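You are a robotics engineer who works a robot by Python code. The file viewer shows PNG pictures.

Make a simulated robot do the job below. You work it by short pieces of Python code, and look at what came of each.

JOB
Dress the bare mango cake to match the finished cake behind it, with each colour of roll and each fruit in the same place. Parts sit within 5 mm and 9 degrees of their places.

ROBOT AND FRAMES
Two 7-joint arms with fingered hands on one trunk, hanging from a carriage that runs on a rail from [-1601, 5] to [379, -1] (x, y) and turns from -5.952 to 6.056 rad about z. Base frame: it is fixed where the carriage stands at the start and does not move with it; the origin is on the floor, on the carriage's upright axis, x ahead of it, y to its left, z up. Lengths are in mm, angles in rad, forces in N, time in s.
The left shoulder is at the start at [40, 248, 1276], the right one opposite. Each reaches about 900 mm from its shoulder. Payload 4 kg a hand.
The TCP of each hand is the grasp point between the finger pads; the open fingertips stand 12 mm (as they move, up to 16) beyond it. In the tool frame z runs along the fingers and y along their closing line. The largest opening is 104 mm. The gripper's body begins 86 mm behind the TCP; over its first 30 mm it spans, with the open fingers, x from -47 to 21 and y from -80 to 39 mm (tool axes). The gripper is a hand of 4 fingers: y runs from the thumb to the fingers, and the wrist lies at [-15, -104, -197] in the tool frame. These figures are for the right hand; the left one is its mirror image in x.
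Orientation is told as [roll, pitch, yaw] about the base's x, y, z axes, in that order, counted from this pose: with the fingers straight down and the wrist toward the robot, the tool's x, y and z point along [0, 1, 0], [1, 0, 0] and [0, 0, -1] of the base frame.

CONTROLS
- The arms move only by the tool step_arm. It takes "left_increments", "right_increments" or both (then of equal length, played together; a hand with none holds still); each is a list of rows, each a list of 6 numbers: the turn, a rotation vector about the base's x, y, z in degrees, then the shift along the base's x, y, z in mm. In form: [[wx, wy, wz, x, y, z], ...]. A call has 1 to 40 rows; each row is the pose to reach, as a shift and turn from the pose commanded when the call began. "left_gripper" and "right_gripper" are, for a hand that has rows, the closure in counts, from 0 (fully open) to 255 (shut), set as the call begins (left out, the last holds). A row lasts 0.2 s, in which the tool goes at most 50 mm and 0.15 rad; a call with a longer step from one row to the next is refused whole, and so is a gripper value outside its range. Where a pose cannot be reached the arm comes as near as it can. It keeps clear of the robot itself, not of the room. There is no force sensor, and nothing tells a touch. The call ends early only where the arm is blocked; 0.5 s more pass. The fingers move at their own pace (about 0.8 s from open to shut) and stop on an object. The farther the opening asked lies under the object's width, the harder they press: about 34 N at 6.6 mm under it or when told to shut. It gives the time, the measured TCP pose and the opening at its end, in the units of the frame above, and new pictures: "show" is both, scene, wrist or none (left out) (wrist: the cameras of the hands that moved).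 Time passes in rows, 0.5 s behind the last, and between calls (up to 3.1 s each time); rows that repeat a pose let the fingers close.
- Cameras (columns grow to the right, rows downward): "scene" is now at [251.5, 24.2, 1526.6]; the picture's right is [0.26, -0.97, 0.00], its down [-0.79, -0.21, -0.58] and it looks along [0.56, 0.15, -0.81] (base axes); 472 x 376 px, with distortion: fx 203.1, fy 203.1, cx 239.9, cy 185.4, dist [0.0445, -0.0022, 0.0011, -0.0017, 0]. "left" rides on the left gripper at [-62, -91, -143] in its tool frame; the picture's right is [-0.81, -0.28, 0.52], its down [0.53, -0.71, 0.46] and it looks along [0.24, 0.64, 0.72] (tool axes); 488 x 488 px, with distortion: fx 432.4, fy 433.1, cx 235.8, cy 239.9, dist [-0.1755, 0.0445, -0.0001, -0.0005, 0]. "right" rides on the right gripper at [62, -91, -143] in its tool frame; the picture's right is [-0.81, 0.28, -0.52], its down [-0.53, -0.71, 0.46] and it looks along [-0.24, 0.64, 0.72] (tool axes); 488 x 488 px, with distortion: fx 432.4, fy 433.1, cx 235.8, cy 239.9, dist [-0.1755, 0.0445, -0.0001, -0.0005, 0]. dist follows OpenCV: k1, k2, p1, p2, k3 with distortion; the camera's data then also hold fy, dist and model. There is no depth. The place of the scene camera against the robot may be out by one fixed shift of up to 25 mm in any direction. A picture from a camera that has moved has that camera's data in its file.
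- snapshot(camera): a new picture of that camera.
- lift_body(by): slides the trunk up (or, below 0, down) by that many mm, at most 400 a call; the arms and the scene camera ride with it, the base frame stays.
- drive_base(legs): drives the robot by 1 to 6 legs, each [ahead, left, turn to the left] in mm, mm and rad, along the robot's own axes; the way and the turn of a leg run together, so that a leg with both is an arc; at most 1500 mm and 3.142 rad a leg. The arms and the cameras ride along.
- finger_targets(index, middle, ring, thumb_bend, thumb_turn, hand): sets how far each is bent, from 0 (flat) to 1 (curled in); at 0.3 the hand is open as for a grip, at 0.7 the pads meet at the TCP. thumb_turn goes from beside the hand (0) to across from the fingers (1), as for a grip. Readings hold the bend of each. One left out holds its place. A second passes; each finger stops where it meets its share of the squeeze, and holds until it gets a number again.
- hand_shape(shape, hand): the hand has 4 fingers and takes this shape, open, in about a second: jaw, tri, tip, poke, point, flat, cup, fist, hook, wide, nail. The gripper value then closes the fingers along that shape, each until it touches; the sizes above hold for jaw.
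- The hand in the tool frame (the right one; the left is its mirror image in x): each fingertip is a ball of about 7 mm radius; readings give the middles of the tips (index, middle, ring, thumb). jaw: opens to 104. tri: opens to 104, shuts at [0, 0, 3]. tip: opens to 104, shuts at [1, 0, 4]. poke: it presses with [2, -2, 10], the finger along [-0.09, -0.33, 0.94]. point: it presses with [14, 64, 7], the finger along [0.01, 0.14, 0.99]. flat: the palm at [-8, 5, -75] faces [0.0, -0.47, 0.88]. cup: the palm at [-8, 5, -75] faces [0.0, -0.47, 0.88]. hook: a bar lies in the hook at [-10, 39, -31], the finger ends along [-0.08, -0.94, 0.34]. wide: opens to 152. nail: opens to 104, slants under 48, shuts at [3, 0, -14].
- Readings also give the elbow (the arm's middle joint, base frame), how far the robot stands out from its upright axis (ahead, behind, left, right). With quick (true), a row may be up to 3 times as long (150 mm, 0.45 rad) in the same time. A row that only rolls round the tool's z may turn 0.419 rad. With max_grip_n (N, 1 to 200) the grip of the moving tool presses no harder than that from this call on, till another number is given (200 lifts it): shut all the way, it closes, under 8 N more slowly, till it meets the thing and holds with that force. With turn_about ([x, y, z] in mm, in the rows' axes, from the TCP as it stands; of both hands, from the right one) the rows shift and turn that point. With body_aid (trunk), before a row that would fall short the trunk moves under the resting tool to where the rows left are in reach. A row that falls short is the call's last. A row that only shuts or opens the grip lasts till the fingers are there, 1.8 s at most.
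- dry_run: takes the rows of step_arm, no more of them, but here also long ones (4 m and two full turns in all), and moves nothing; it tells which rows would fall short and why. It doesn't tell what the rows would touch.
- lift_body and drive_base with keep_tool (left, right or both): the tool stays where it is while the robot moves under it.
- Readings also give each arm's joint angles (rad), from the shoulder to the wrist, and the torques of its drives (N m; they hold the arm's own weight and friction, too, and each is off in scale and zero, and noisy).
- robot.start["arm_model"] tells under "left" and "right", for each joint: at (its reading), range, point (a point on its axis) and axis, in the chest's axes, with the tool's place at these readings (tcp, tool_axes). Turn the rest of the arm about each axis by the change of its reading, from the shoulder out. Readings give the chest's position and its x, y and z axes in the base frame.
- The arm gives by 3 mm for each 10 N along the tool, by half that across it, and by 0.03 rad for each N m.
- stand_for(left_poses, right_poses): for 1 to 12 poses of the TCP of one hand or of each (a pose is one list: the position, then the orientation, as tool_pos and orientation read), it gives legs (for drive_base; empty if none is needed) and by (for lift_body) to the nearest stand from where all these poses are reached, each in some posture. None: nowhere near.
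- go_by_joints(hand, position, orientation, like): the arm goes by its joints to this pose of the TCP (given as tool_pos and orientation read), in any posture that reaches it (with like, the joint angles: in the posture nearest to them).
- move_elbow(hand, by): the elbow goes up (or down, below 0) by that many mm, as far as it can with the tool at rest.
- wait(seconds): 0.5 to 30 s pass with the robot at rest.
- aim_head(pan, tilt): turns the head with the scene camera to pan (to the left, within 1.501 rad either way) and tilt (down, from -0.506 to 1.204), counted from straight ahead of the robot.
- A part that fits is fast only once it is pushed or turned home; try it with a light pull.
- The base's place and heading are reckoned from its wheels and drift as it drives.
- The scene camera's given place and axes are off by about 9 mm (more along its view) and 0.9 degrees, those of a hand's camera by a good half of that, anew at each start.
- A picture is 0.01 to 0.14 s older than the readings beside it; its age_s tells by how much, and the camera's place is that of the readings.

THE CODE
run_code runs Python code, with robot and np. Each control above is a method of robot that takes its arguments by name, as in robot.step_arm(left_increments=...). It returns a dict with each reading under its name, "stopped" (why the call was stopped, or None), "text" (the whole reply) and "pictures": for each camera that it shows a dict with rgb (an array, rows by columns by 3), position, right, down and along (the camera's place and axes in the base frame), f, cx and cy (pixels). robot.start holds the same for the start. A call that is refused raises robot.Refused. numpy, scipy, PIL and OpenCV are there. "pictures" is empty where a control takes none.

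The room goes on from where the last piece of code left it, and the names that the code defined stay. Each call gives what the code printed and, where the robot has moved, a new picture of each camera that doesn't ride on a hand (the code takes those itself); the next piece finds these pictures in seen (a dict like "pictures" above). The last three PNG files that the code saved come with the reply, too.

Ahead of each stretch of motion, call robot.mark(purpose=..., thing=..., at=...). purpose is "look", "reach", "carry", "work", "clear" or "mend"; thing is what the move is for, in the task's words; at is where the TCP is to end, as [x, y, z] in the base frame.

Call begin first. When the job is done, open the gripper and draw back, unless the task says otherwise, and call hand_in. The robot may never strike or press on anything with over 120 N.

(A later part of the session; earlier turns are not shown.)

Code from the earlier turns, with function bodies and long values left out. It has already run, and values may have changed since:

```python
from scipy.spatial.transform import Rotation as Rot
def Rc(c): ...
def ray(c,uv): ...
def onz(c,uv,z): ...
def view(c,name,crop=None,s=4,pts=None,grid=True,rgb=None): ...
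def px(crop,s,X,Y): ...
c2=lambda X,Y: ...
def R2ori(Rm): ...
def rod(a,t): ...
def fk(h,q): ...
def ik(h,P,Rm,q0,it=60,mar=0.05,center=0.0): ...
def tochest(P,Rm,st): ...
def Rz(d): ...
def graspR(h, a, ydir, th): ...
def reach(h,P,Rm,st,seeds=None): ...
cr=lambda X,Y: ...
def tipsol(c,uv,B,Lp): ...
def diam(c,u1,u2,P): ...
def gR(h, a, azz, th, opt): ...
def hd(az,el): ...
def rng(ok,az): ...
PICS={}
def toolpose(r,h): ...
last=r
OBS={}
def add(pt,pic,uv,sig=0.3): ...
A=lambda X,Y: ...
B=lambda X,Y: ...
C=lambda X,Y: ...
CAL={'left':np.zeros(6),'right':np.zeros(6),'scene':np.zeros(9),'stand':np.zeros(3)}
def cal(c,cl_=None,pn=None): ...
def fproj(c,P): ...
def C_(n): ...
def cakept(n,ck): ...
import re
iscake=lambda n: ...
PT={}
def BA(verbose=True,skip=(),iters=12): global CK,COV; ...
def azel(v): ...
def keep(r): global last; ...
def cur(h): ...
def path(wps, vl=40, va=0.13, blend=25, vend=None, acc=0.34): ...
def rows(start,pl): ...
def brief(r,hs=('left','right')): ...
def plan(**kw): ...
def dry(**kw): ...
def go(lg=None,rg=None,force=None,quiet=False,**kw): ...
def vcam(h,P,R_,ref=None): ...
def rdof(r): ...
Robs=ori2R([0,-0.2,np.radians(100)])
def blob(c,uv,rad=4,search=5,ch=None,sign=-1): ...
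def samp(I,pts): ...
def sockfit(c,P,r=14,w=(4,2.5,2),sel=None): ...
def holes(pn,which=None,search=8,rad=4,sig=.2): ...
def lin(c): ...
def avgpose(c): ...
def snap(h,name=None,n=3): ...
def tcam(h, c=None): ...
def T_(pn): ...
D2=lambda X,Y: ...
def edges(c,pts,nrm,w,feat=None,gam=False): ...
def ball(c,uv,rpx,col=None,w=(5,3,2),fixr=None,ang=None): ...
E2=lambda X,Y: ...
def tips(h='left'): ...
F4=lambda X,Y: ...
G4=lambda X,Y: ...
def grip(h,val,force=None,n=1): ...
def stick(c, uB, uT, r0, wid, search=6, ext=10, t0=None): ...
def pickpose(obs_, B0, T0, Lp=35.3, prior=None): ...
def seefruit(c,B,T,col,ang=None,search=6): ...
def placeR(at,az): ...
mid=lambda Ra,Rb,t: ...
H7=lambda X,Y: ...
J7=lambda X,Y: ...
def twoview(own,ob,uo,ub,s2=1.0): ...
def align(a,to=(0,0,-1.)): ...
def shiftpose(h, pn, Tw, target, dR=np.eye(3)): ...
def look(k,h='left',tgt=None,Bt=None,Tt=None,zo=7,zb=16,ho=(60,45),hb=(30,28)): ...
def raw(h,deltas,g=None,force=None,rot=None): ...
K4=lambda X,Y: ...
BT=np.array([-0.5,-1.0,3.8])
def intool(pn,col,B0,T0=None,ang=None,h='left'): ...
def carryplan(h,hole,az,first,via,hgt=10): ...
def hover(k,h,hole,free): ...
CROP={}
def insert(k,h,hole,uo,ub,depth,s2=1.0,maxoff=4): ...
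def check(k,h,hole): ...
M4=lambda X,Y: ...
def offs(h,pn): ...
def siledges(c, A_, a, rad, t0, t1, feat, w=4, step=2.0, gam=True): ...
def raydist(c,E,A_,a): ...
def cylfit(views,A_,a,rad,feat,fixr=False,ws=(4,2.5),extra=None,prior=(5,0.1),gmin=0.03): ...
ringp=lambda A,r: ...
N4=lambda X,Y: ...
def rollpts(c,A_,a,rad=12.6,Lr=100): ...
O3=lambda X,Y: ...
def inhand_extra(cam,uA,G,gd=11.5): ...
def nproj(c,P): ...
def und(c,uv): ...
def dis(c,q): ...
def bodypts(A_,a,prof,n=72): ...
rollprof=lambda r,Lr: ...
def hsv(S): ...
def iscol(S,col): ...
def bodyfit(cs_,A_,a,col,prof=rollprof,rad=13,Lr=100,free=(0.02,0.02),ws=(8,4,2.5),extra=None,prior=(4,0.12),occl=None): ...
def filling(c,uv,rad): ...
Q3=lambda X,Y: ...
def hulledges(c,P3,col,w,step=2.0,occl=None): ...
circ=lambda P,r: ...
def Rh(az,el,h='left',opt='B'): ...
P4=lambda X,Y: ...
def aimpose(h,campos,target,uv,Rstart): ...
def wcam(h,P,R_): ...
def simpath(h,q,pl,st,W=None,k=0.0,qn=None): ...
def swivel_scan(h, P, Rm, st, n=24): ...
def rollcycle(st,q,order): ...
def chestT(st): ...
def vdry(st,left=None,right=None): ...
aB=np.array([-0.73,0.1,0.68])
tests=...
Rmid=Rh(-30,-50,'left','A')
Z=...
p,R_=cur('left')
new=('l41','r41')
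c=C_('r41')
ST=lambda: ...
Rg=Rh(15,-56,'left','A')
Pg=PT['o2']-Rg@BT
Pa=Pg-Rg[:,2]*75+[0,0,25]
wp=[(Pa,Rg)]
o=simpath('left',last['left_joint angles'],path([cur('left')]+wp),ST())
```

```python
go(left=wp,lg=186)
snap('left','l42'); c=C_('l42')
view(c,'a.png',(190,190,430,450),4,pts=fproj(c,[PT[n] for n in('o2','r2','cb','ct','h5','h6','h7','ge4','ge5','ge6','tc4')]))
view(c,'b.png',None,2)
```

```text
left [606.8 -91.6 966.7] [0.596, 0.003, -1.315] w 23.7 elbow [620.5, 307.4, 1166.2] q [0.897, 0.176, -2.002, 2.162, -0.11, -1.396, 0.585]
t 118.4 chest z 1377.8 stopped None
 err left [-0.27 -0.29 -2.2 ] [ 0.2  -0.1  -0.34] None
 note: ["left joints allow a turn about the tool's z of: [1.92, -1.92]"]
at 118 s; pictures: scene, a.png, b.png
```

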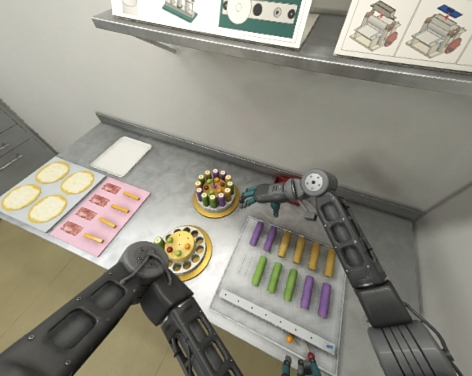

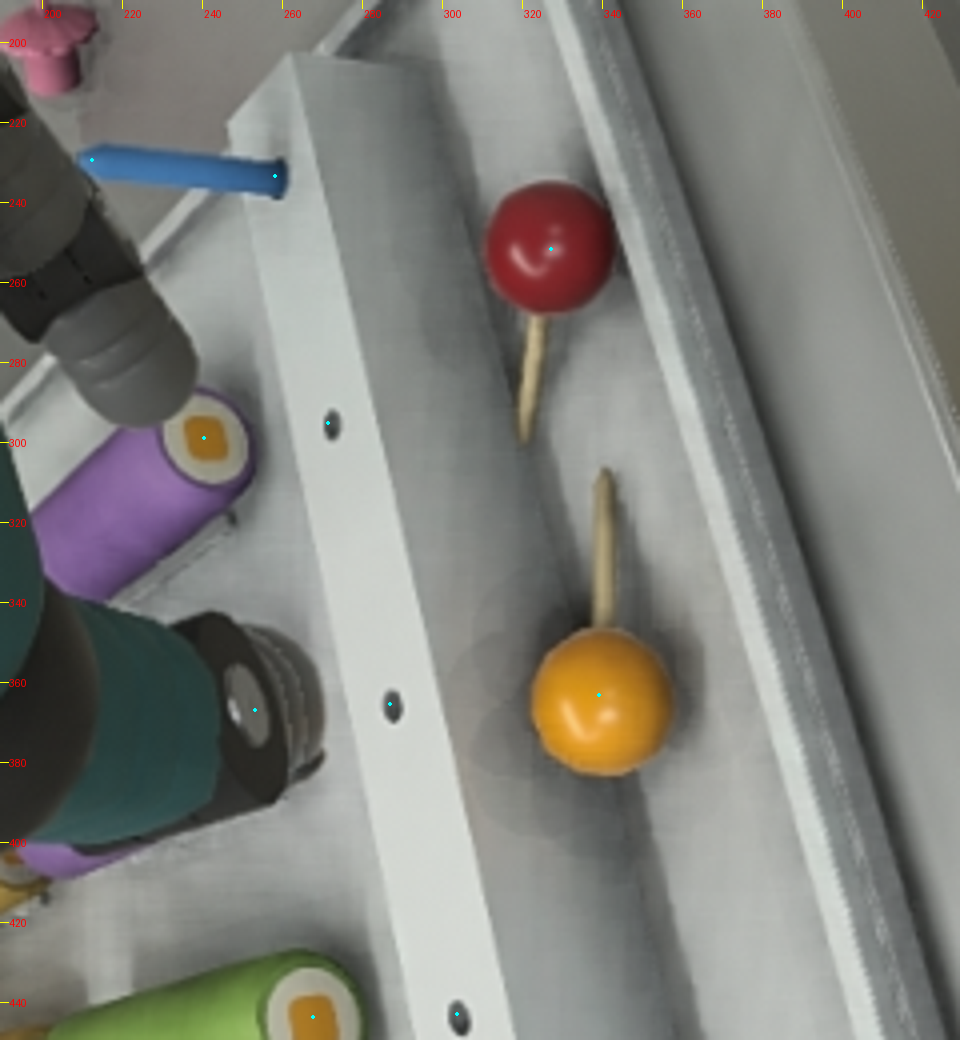

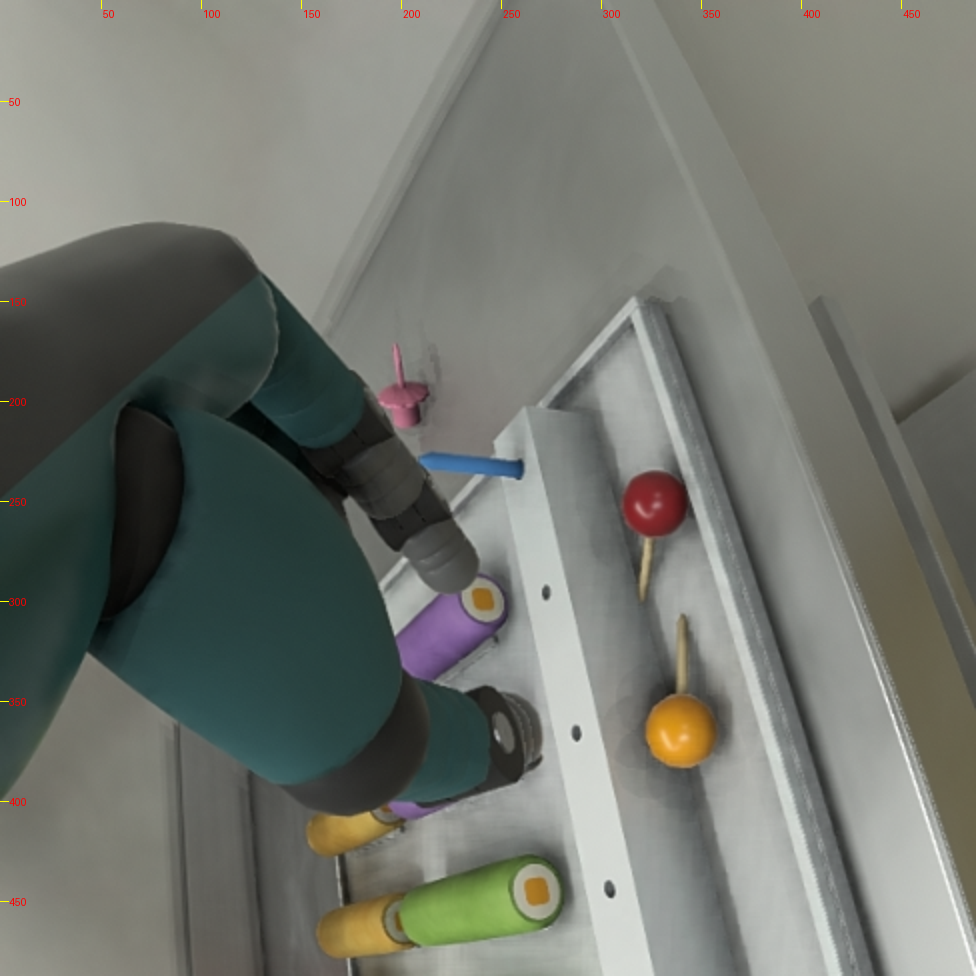

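```python
S4=lambda X,Y:px((190,190),4,X,Y)
for n,u in(('h7',(332,425)),('h6',(392,706)),('h5',(460,1017)),('ge6',(206,438)),('ge4',(314,1021)),('cb',(279,179))): add(n,'l42',S4(*u),.4)
for n,u in(('o2',(602,701)),('r2',(549,247))):
    uu,al,E=ball(c,S4(*u),17,n[0]); add(n,'l42',uu,.3); print(n,uu,9.8/np.sin(al))
add('o2t','l42',S4(606,466),.6); add('r2t','l42',S4(523,446),.7); add('o2t','r0',cr(229,244),.6); add('r2t','r0',cr(298,226),.7); add('tc4','l42',c2(641,300),1.0)
OBS['ct'].pop('s0',None); add('ct','l42',S4(95,160),1.2)
# holder: spike tip, flange centre, cup mouth
V=lambda X,Y:px((150,35),14,X,Y)
add('Ht','l24',V(222,155),.5); add('Hf','l24',V(345,470),.8); add('Hm','l24',V(415,652),.7)
view(c,'a.png',(180,165,225,222),16)
add('Ht','l42',c2(395,343),.6); add('Hf','l42',c2(402,394),1.0); add('Hm','l42',c2(406,421),1.0); add('Ht','s0',(365.7,194.6),.6); add('Hm','s0',(356.2,188.8),.8)
BA(1)
for n in('o2','r2'): print(n,PT[n],PT[n+'t'],azel(PT[n+'t']-PT[n]))
print('cand',PT['cb'],PT['ct'],'holder',PT['Ht'],PT['Hf'],PT['Hm'],azel(PT['Ht']-PT['Hm']),PT['h6'],PT['tc4'])
c=C_('l42'); print('rack',onz(c,[S4(293,53),S4(228,122),S4(515,1035)],896.3)); print('rim',onz(c,[S4(545,0),S4(855,1035),S4(880,1035)],874))
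```

```text
o2 [339.75 365.67] 248.47459616346788
r2 [326.82 251.63] 267.4029850961003
left [ 0.77  2.51  2.33  0.23 -0.1  -0.18] sd [0.26 0.22 0.33 0.05 0.05 0.05]
right [ 1.41  2.72 -4.72  0.06 -0.07  0.4 ] sd [0.57 0.57 0.51 0.07 0.08 0.05]
cake [748.57 354.25  32.46 942.38  33.98 904.44  66.04] sd [0.65 0.53 0.1  0.28 0.04 0.3  0.1 ] chi2 221 dof 558 stand [-0.07 -0.28  0.01]
l41 n 4 rms 0.18 pn [-0.19 -0.06 -0.51 -0.    0.05 -0.  ] []
l42 n 15 rms 0.65 pn [-0.05 -0.16  0.1  -0.04  0.01  0.03] []
r40 n 9 rms 0.22 pn [-0.05  0.08  0.28  0.04  0.03 -0.01] []
r41 n 9 rms 0.26 pn [ 0.24  0.21  0.12  0.03 -0.   -0.05] [('c', 0.7)]
o2 [648.5  -77.9  878.67] [ 644.1  -112.66  869.51] [-97.2, -14.6, 36.2]
r2 [ 632.66 -143.46  879.  ] [ 662.56 -124.28  867.81] [32.7, -17.5, 37.2]
cand [ 673.61 -178.01  896.29] [ 674.36 -178.36  931.  ] holder [ 772.1  -312.17  885.6 ] [ 794.72 -297.7   874.  ] [ 808.12 -289.93  867.04] [-148.3, 23.7, 46.2] [674.14 -85.94 896.5 ] [ 619.17 -214.32  872.46]
rack [[ 661.21 -195.91  896.3 ]
 [ 685.43 -196.97  896.3 ]
 [ 662.33  -36.37  896.3 ]]
rim [[ 622.35 -183.31  874.  ]
 [ 623.04  -27.16  874.  ]
 [ 619.    -26.57  874.  ]]
at 118 s; pictures: a.png
```

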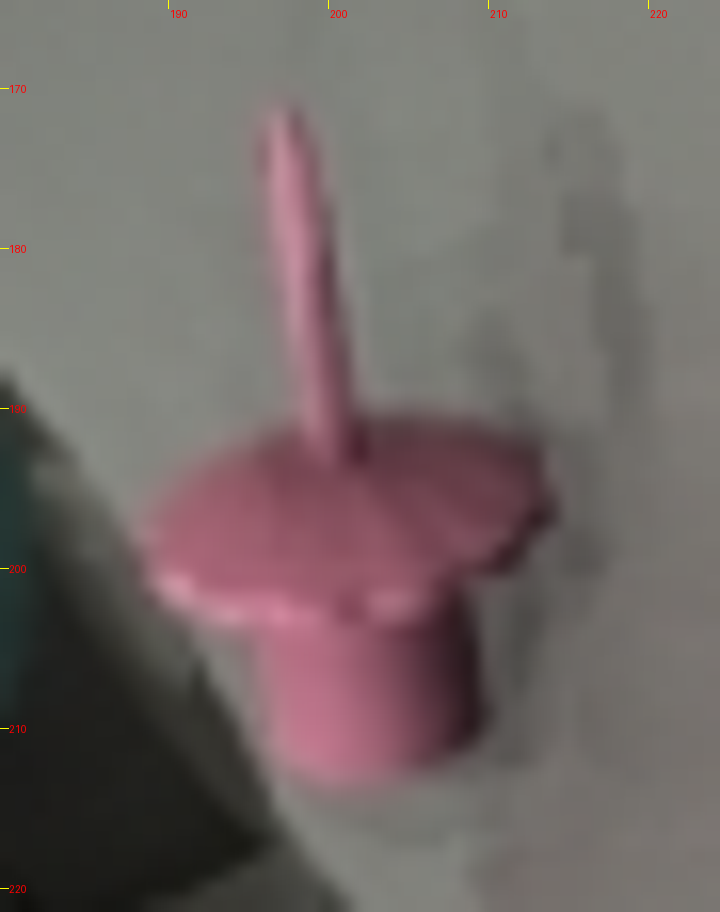

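```python
aw=(PT['r2t']-PT['r2'])/np.linalg.norm(PT['r2t']-PT['r2'])
Rg=Rh(15,-60,'left','A'); off,dRo=offs('left','l42'); Pg=PT['r2']-Rg@BT+[0,0,0.7]; print(Rg.T@aw)
wp=[(Pg+off-Rg[:,2]*22+[0,0,10],dRo@Rg)]; r=dry(left=wp+[(Pg,Rg)])
robot.mark(purpose='reach',thing='second red fruit',at=[float(v) for v in Pg])
go(left=wp,vl=25,lg=187)
snap('left','l43'); c=C_('l43')
view(c,'a.png',(170,220,400,450),4.4,pts=fproj(c,[PT[n] for n in('o2','o2t','r2','r2t','cb','ct','h6','h7')]))
```

```text
[ 0.64 -0.29  0.71]
6 rows: every row is in reach
left fingertips at the last pose, as now bent (base frame): [[639.0, -164.0, 880.0], [614.0, -145.0, 929.0], [623.0, -139.0, 946.0], [627.0, -123.0, 882.0]]
left [ 619.9 -147.2  915.6] [0.521, -0.001, -1.306] w 23.7 elbow [602.4, 267.5, 1144.4] q [0.812, 0.052, -1.962, 1.887, -0.065, -1.239, 0.597]
t 119.9 chest z 1377.8 stopped None
 err left [-1.87 -0.08  3.21] [-0.15  0.17  0.21] None
 note: ["left joints allow a turn about the tool's z of: [1.571, -1.222]"]
at 120 s; pictures: scene, a.png
```

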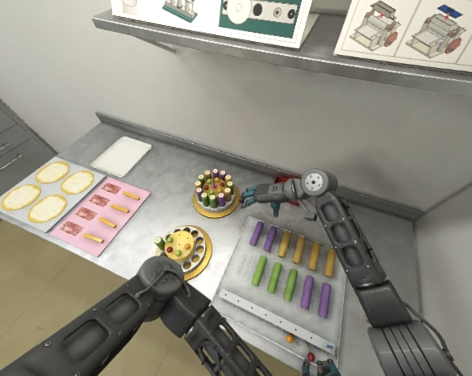

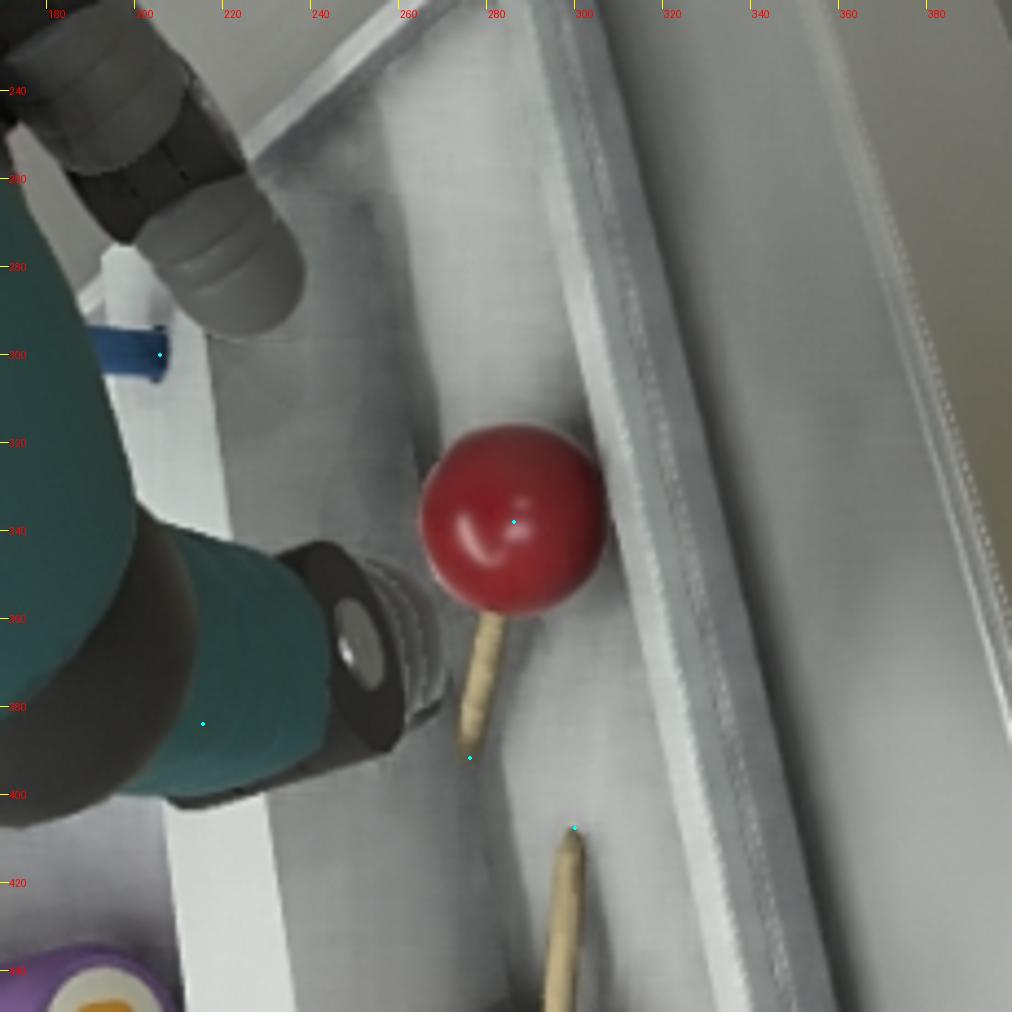

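```python
T4=lambda X,Y:px((170,220),4.4,X,Y)
u,_,E=intool('l43','r',PT['r2']); add('r2','l43',u,.3); add('r2t','l43',T4(468,757),.8); add('o2t','l43',T4(574,828),.6); BA(False); print(PT['r2'],azel(PT['r2t']-PT['r2']))
CMD={'left':cur('left')}; RES=[np.zeros(6)]; RES[0]=np.zeros(6); LOG=[]
if not hasattr(robot,'_sa'): _step=robot.step_arm
def stepL(rowsL,**a):
    r=keep(_step(left_increments=[[float(v) for v in x] for x in rowsL],**a)); x=np.array(rowsL[-1],float)
    CMD['left']=(CMD['left'][0]+x[3:],Rot.from_rotvec(np.radians(x[:3])).as_matrix()@CMD['left'][1]); p,R_=cur('left')
    RES.append(np.r_[p-CMD['left'][0],Rot.from_matrix(R_@CMD['left'][1].T).as_rotvec()]); LOG.append((p,RES[-1]))
    if r['stopped']: print('STOPPED',r['stopped'])
    return r
def bias(k=6): return np.mean(RES[-k:],0)
RES=[np.r_[1.5,0,-2.2,0,0,0]*0.8,np.zeros(6)]
def goL(wp,lg=None,force=None,hold=0,w=0.25,quiet=False,dryrun=False,**kw):
    # wp: true (calibrated) poses; w = how much of the present residual is expected to persist
    b=w*RES[-1]+(1-w)*bias(); cp,cR=CMD['left']; Rb=Rot.from_rotvec(b[3:]).as_matrix()
    pl=path([(cp,cR)]+[(np.array(P)-b[:3],Rb.T@R_) for P,R_ in wp],**kw); rw=rows((cp,cR),pl); rw+=[rw[-1]]*hold
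    if dryrun:
        t=robot.dry_run(left_increments=[[float(v) for v in x] for x in rw])['text']; ok='every row' in t
        if not ok: print(len(rw),t[:400])
        return ok
    a={}
    if lg is not None: a['left_gripper']=int(lg)
    if force: a['max_grip_n']=force
    r=stepL(rw,**a); p,R_=cur('left')
    if not quiet: print('t',r['t'],'rows',len(rw),'err',p-wp[-1][0],np.degrees(Rot.from_matrix(R_@wp[-1][1].T).as_rotvec()),'w',r['left_width'],'elbow',r['left_elbow'],'q',r['left_joint angles'])
    return r
def raw(h,deltas,g=None,force=None):
    a={}
    if g is not None: a['left_gripper']=int(g)
    if force: a['max_grip_n']=force
    p0=cur(h)[0]; stepL([[0,0,0]+list(dl) for dl in deltas],**a); print('t',last['t'],'moved',cur(h)[0]-p0,'asked',np.array(deltas[-1]),'w',last[h+'_width'])
def grip(h,val,force=None,n=1):
    a={'left_gripper':int(val)}
    if force: a['max_grip_n']=force
    stepL([[0]*6]*n,**a); RES[-2]=(RES[-1]+RES[-2])/2; RES.pop(); print('t',last['t'],'w',last[h+'_width'],last[h+'_fingertips'])
def fixres(pn):
    # replace the last residual by the better one from the registered picture
    p,R_=T_(pn); RES[-1]=np.r_[p-CMD['left'][0],Rot.from_matrix(R_@CMD['left'][1].T).as_rotvec()]
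fixres('l43'); Pg=PT['r2']-Rg@BT+[0,0,0.7]
goL([(Pg,Rg)],vl=16,vend=0.2,w=0.5)
snap('left','l44'); c=C_('l44'); u,Bt,E=intool('l44','r',PT['r2'])
view(c,'a.png',(170,220,400,450),4.4,pts=np.r_[E[::2],fproj(c,[PT[n] for n in('o2t','r2','r2t')])])
```

```text
ball px [286.33 337.52] dist by size 208.6 by map 206.9 in tool [-6.88 -0.89 38.17] 88
[ 632.72 -143.62  878.91] [33.2, -16.9, 37.0]
t 121.4 rows 5 err [ 0.64 -0.54 -1.05] [ 0.18 -0.21 -0.29] w 24.6 elbow [603.2, 266.8, 1142.3] q [0.801, 0.052, -1.991, 1.796, -0.099, -1.154, 0.621]
ball px [239.15 321.82] dist by size 183.5 by map 180.1 in tool [-0.93 -1.5   4.16] 67
at 121 s; pictures: scene, a.png
```

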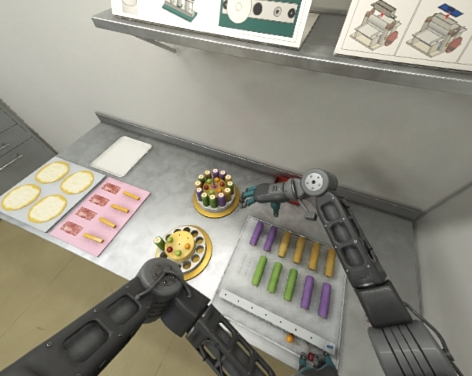

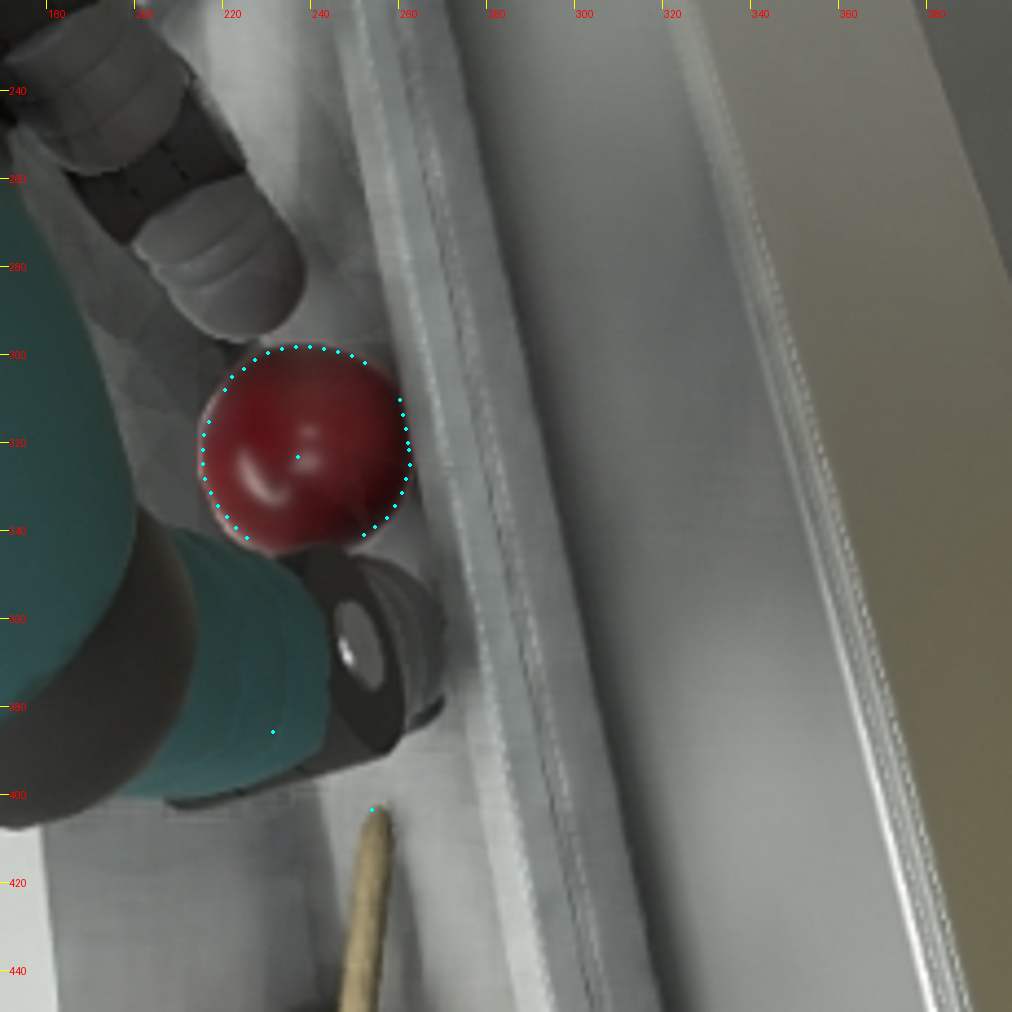

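```python
add('r2','l44',u,.3); add('o2t','l44',T4(379,804),.6); BA(False); fixres('l44')
grip('left',255,6)
snap('left','l45'); u,Bt,E=intool('l45','r',PT['r2'],ang=[(150,245),(-110,15)])
t=tcam('left'); Bt=t['position']+ray(t,u)[0]*180.0
p,R_=T_('l44'); at=R_.T@(PT['r2t']-p)-Bt; at/=np.linalg.norm(at); Tt=Bt+at*36.4; print(Bt,Tt,at)
view(PICS['l45'],'a.png',(170,260,320,420),5,pts=np.r_[E[::2],fproj(t,[Bt,Tt])])
Ra=placeR(at,290); Rp=placeR(at,210); Pa=PT['k5']+[-5,-45,42]-Ra@Tt; Pp=PT['k5']+[0,0,6]-Rp@Tt
p,R_=cur('left'); wp1=[(p+[-12,-2,50],R_),(np.array([680,60,1000.]),mid(R_,Ra,.35)),(Pa,Ra)]; wp2=[(Pp+[0,-3,25],mid(Ra,Rp,.85)),(Pp,Rp)]
print(goL(wp1+wp2,dryrun=True,vl=42),Pa,Pp,fproj(C_('r41'),Pa+Ra@Tt),fproj(wcam('left',Pa,Ra),[PT[k] for k in('c','k0','k5')]),fproj(wcam('left',Pp,Rp),[PT[k] for k in('c','k0','k5')]))
o=simpath('left',last['left_joint angles'],path([cur('left')]+wp1+wp2),ST()); print([(e[1].round(),int(e[2])) for e in o[::4]],o[-1])
```

```text
t 122.3 w 17.5 [[0.8, 15.4, 4.2], [8.6, -3.1, -49.2], [25.0, -6.1, -57.8], [-0.3, -15.1, 3.1]]
ball px [237.75 319.23] dist by size 180.6 by map 180.5 in tool [-0.8  -0.27  3.86] 46
[-0.98 -0.55  3.43] [ 21.84 -12.13  29.31] [ 0.63 -0.32  0.71]
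True [ 773.5   296.47 1022.78] [781.54 339.09 986.78] [[105.62 103.69]] [[113.93 511.01]
 [ 70.61 464.01]
 [139.8  449.44]] [[303.82 412.5 ]
 [246.74 453.  ]
 [232.65 391.24]]
[(array([ 605.,  267., 1144.]), 0), (array([ 589.,  402., 1180.]), 0), (array([ 479.,  539., 1261.]), 0), (array([ 389.,  568., 1301.]), 0), (array([ 343.,  550., 1251.]), 0), (array([ 419.,  525., 1204.]), 0), (array([ 524.,  477., 1193.]), 0)] (array([ 0.79,  0.62, -0.82,  0.8 , -1.14,  1.93,  1.83]), array([ 566.19,  446.04, 1195.69]), np.float64(4.45380132986027e-08))
at 122 s; pictures: scene, a.png
```

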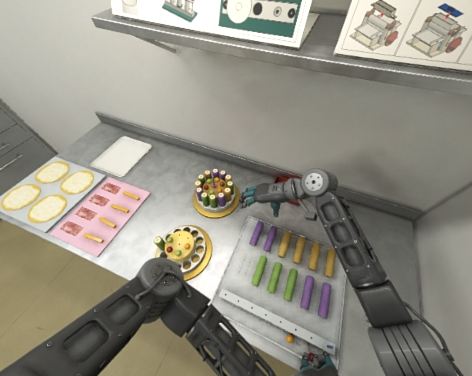

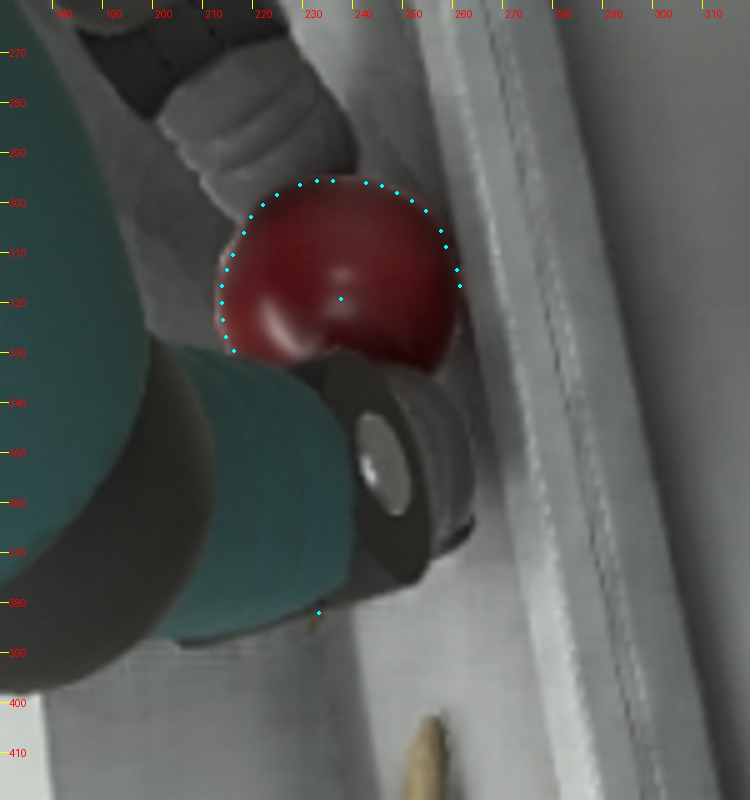

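```python
so=tipsol(t,(231.6,385.8),Bt,36.6); print(so); Tt=so[-1][2]; at=(Tt-Bt)/np.linalg.norm(Tt-Bt)
Rp=placeR(at,228); Pp=PT['k5']+[0,0,6]-Rp@Tt; p,R_=cur('left')
wp=[(p+[-12,-2,50],R_),(np.array([690,70,1000.]),mid(R_,Rp,.3)),(np.array([765,280,1025.]),mid(R_,Rp,.8)),(Pp+[0,-3,25],mid(R_,Rp,.97)),(Pp,Rp)]
if goL(wp,dryrun=True,vl=38,acc=0.25,vend=0.14):
    robot.mark(purpose='carry',thing='second red fruit',at=[float(v) for v in Pp-[0,0,20]])
    goL(wp,vl=38,acc=0.25,vend=0.14,w=0)
    hover(46,'left','k5',['c','k0','k5'])
```

```text
[(np.float64(-85.0), np.float64(-27.0), array([  2.1, -33.1, -13.1]), np.float64(36.6)), (np.float64(-30.0), np.float64(42.0), array([ 22.6, -13.9,  28. ]), np.float64(36.6))]
t 128.1 rows 21 err [ 0.02  2.59 -1.03] [ 0.05 -0.27 -0.04] w 16.9 elbow [521.6, 480.1, 1192.9] q [0.663, 0.768, -0.813, 0.951, 2.231, -1.693, -1.204]
left [ 0.87  2.53  2.41  0.23 -0.11 -0.19] sd [0.25 0.22 0.31 0.05 0.05 0.05]
right [ 1.44  3.08 -4.67  0.08 -0.06  0.41] sd [0.56 0.55 0.49 0.07 0.07 0.05]
cake [748.21 354.49  32.51 942.15  34.   904.2   66.08] sd [0.4  0.4  0.08 0.25 0.04 0.27 0.09] chi2 265 dof 580 stand [-0.28 -0.72  0.06]
l44 n 2 rms 0.09 pn [ 0.36  0.29  0.36  0.   -0.03  0.02] []
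l46 n 3 rms 0.18 pn [-0.09 -0.5   0.36 -0.03  0.01  0.01] []
r46 n 3 rms 1.06 pn [ 0.29  0.21  0.15  0.05  0.   -0.06] [('c', 1.2), ('k5', 1.4)]
predicted tip - hole [0.51 1.09 5.71] [21.6, -89.8, 36.6]
l46 (182, 327, 282, 412) 10 tip px [231.22 385.84] at [497.16 593.37]
r46 (101, 107, 141, 141) 24 tip px [121.19 124.25] at [496.53 426.01]
at 128 s; pictures: scene, a.png, b.png
```

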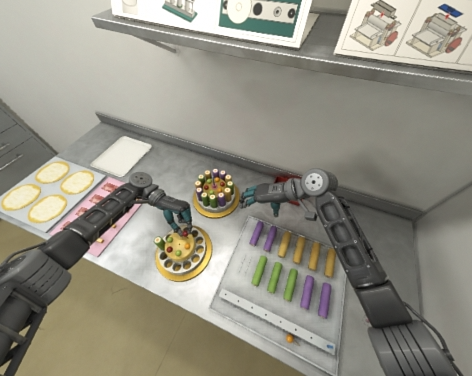

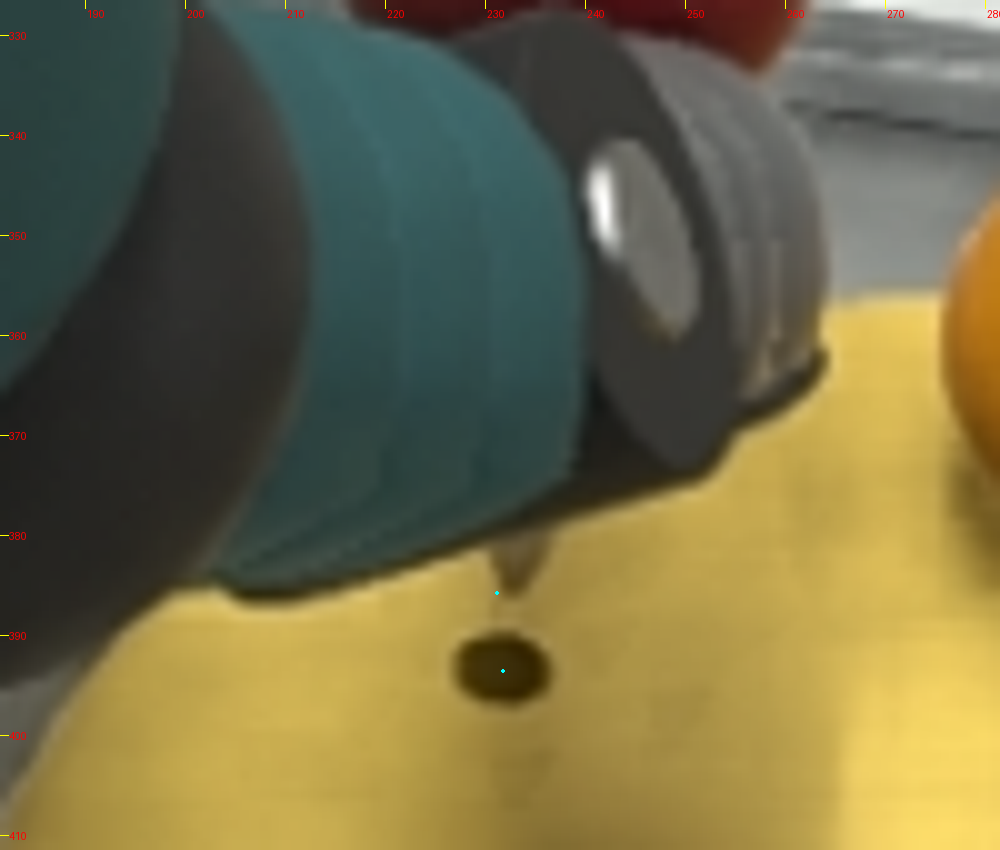

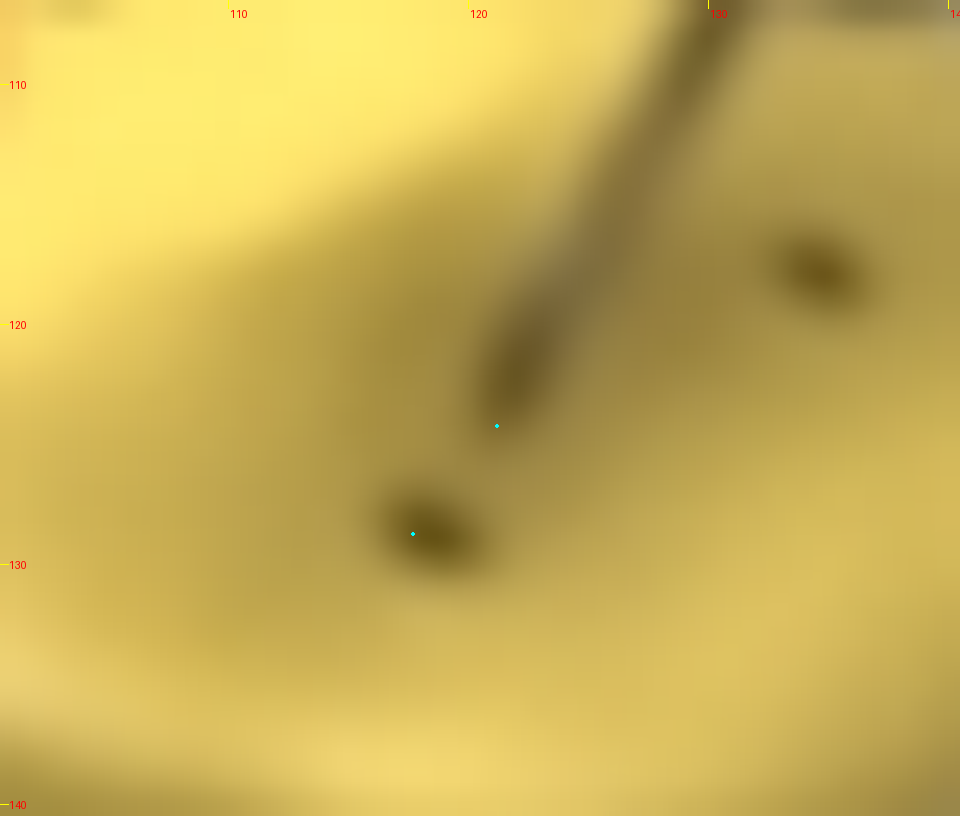

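```python
for pn in('r40','r41','r46'): OBS['c'].pop(pn,None)
add('k5','r46',Z('r46',433,537),.15); add('k0','r46',Z('r46',822,272),.15); BA(1); fixres('l46')
if insert(46,'left','k5',(514,600),(494,450),14): check(47,'left','k5')
```

```text
Traceback (most recent call last):
  File "code79", line 3, in <module>
    add('k5','r46',Z('r46',433,537),.15); add('k0','r46',Z('r46',822,272),.15); BA(1); fixres('l46')
                   ~^^^^^^^^^^^^^^^
TypeError: 'numpy.ndarray' object is not callable
at 128 s; pictures: none, as the robot has not moved
```

```python
def ZP(pn,X,Y): return px(CROP[pn][0],CROP[pn][1],X,Y)
Z=ZP
add('k5','r46',ZP('r46',433,537),.15); add('k0','r46',ZP('r46',822,272),.15); BA(1); fixres('l46')
if insert(46,'left','k5',(514,600),(494,450),14): check(47,'left','k5')
```

```text
left [ 0.85  2.52  2.38  0.22 -0.1  -0.2 ] sd [0.25 0.22 0.31 0.05 0.05 0.05]
right [ 1.49  2.84 -4.76  0.06 -0.06  0.37] sd [0.56 0.55 0.49 0.07 0.07 0.05]
cake [748.37 354.59  32.47 942.19  33.99 904.15  66.08] sd [0.4  0.4  0.08 0.25 0.04 0.27 0.09] chi2 210 dof 574 stand [-0.37  0.02  0.01]
l44 n 2 rms 0.09 pn [ 0.36  0.32  0.36  0.   -0.03  0.02] []
l46 n 3 rms 0.17 pn [ 0.05 -0.49  0.36 -0.03  0.    0.01] []
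r46 n 2 rms 0.11 pn [ 0.13  0.07  0.14  0.03 -0.   -0.03] []
tip - hole [-0.09  0.41  4.78] [-0.26  0.03 -0.42 -0.33]
t 129.9 moved [  0.8  -2.6 -19.3] asked [  0.09  -0.41 -18.78] w 16.9
ball over hole [ 1.16 -0.08 23.07]
at 130 s; pictures: scene, a.png, b.png
```

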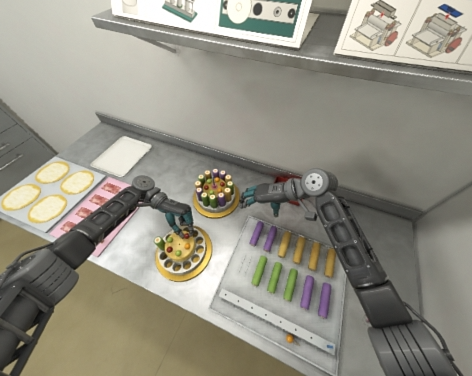

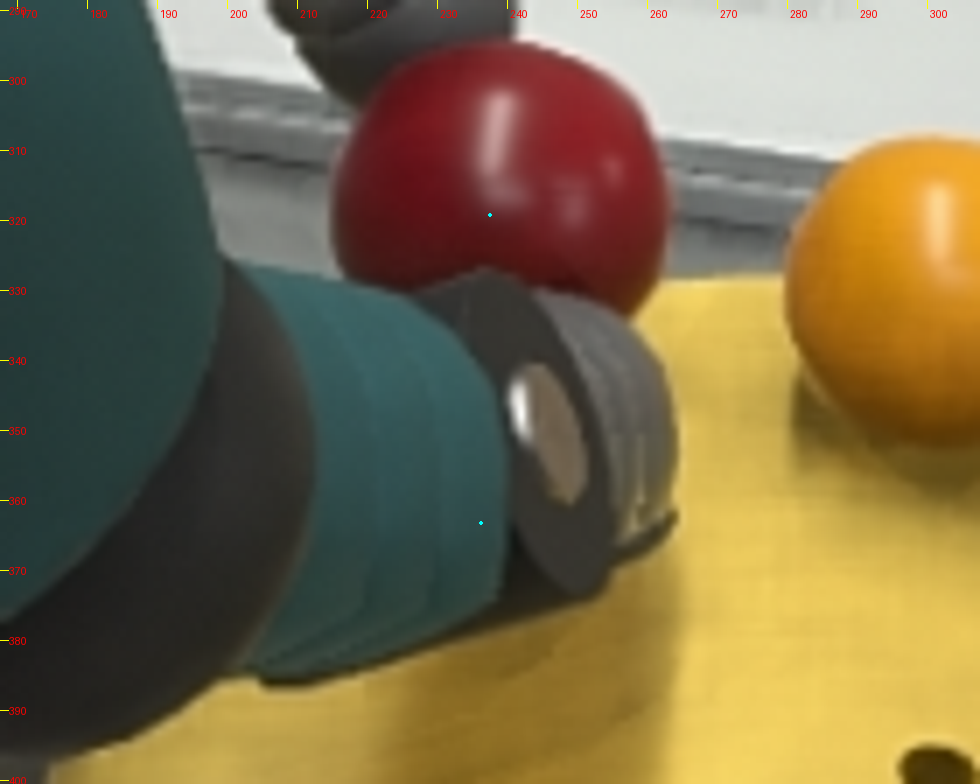

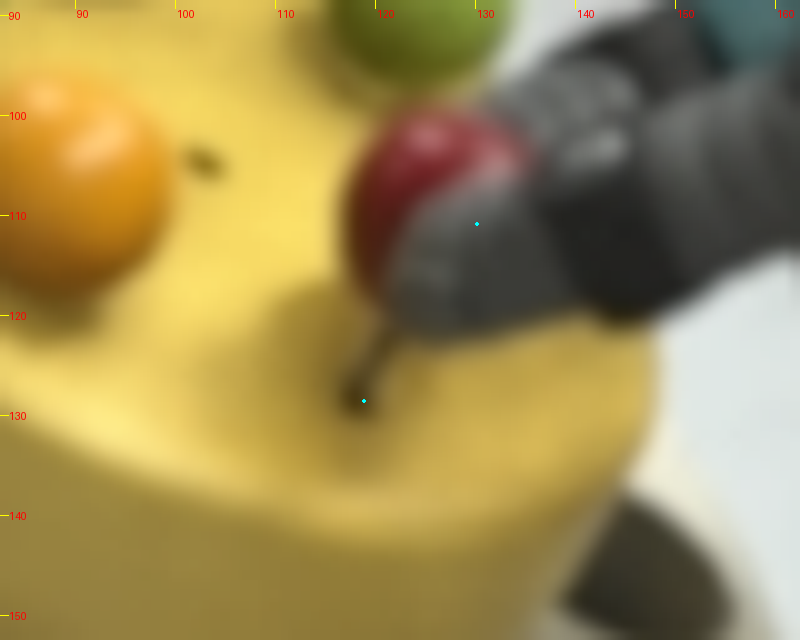

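```python
raw('left',[[0,0,-2],[0,0,-3.5]])
robot.mark(purpose='clear',thing='second red fruit',at=[785,340,1010])
grip('left',192)
Rg=Rh(13,-64,'left','A'); Pg=PT['o2']-Rg@BT+[0,0,0.9]; p,R_=cur('left')
wp=[(p+[0,0,40],R_),(np.array([755,250,1025.]),mid(R_,Rg,.3)),(np.array([660,10,985.]),mid(R_,Rg,.85)),(Pg-Rg[:,2]*22+[0,0,10],Rg)]
if goL(wp,dryrun=True,vl=42,acc=0.25):
    robot.mark(purpose='reach',thing='second orange fruit',at=[float(v) for v in Pg])
    goL(wp,vl=42,acc=0.25,w=0)
    look(48)
    c=C_('r48'); view(c,'b.png',(30,30,190,170),5,pts=fproj(c,[PT[k]+[0,0,10] for k in('k1','k2','k3','k4','k5')]+[PT['c'],PT['k0']]))
    c=C_('l48'); view(c,'a.png',(170,220,400,450),4.4,pts=fproj(c,[PT[n] for n in('o2','o2t','h5','h6','h7')]))
```

```text
t 130.7 moved [-1.6  0.5 -3.5] asked [ 0.   0.  -3.5] w 16.9
t 132.0 w 26.1 [[-0.2, 19.7, 3.2], [8.9, -3.2, -50.8], [25.0, -7.3, -56.0], [0.2, -21.0, 3.0]]
t 135.9 rows 17 err [2.02 0.97 0.94] [-0.12  0.25  0.17] w 26.3 elbow [442.5, 342.4, 1074.1] q [0.216, 0.349, -1.37, 2.037, -0.094, -1.052, -0.12]
at 136 s; pictures: scene, b.png, a.png
```

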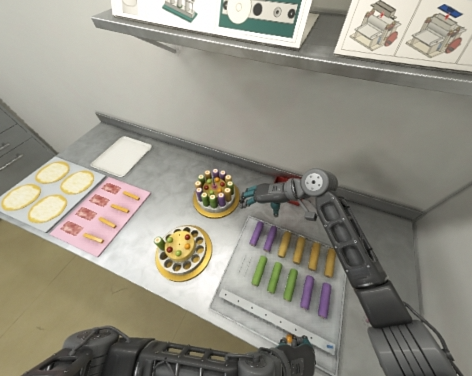

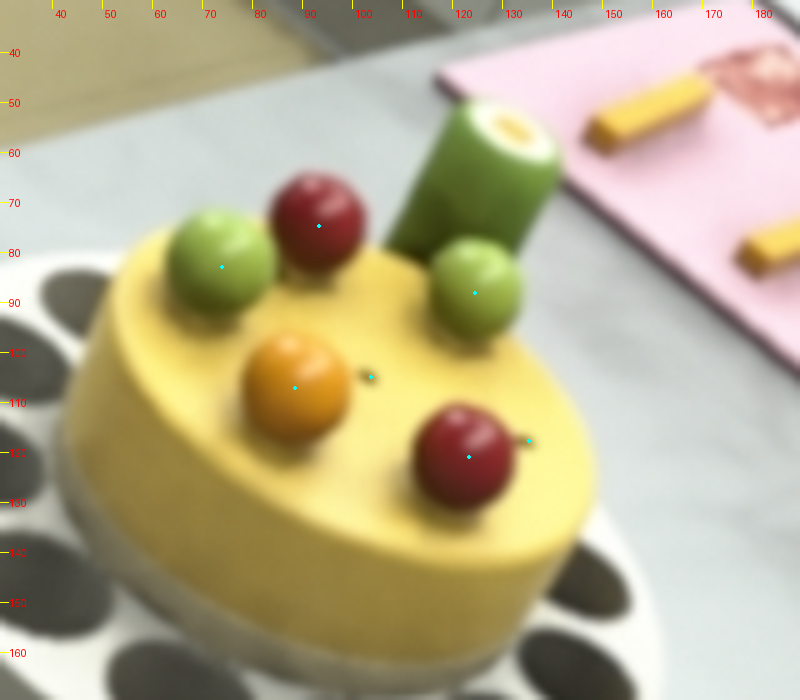

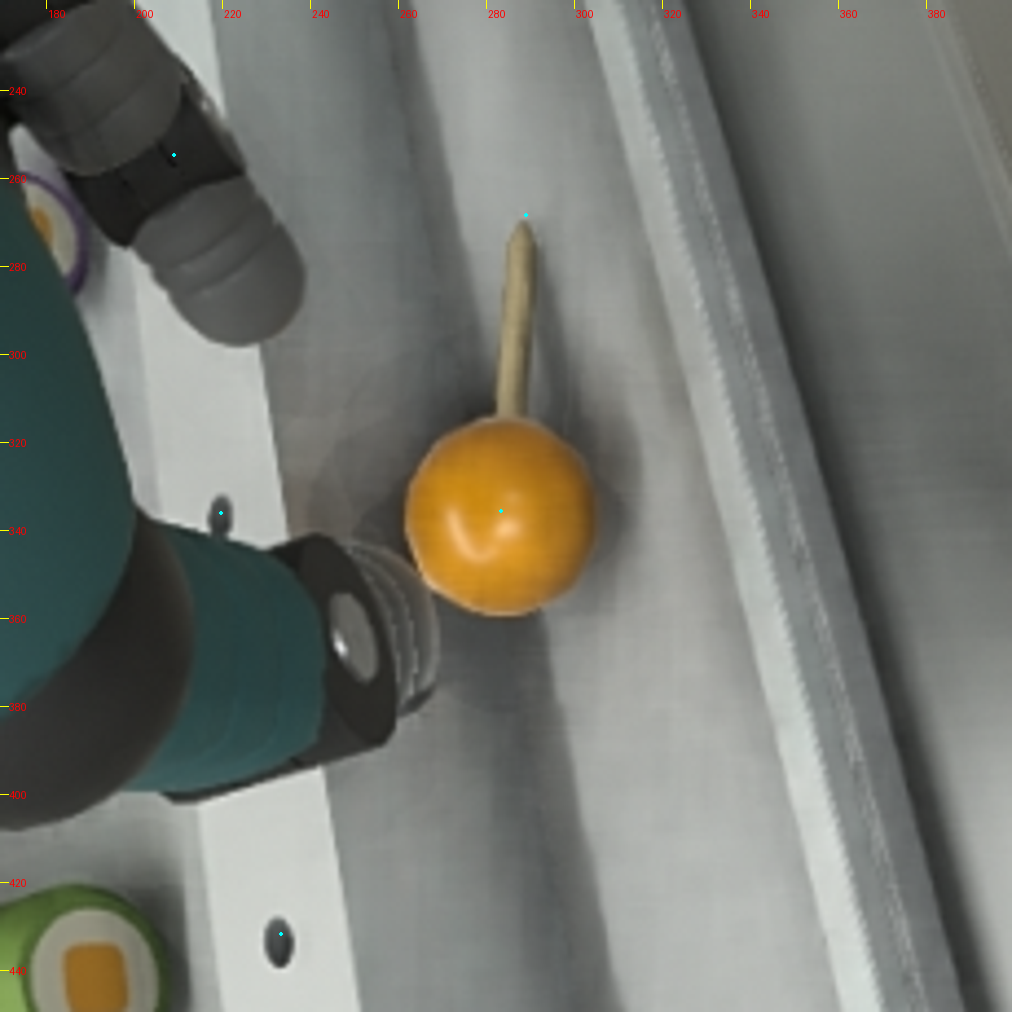

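```python
u,_,E=intool('l48','o',PT['o2']); add('o2','l48',u,.3); add('o2t','l48',T4(523,220),.6); add('h5','l48',T4(279,942),.4); add('h6','l48',T4(221,515),.6); BA(False); fixres('l48'); print(PT['o2'],azel(PT['o2t']-PT['o2']))
Pg=PT['o2']-Rg@BT+[-0.3,0,0.9]
goL([(Pg+[-1.5,0,15],Rg),(Pg,Rg)],vl=14,vend=0.2,blend=4,w=0.5,lg=191 if 0 else None)
snap('left','l49'); c=C_('l49'); u,Bt,E=intool('l49','o',PT['o2'])
view(c,'a.png',(170,220,400,450),4.4,pts=np.r_[E[::2],fproj(c,[PT[n] for n in('o2t','o2','h5')])])
```

```text
ball px [282.72 337.37] dist by size 196.5 by map 205.0 in tool [-6.05 -1.12 35.9 ] 73
[648.56 -77.81 878.42] [-97.9, -14.1, 36.2]
t 137.6 rows 6 err [-0.9  -0.04 -1.35] [-0.11 -0.27  0.17] w 26.3 elbow [438.8, 339.4, 1069.1] q [0.209, 0.346, -1.37, 1.943, -0.115, -0.96, -0.112]
ball px [237.71 323.7 ] dist by size 181.4 by map 181.1 in tool [ 0.23 -1.44  5.03] 67
at 138 s; pictures: scene, a.png
```

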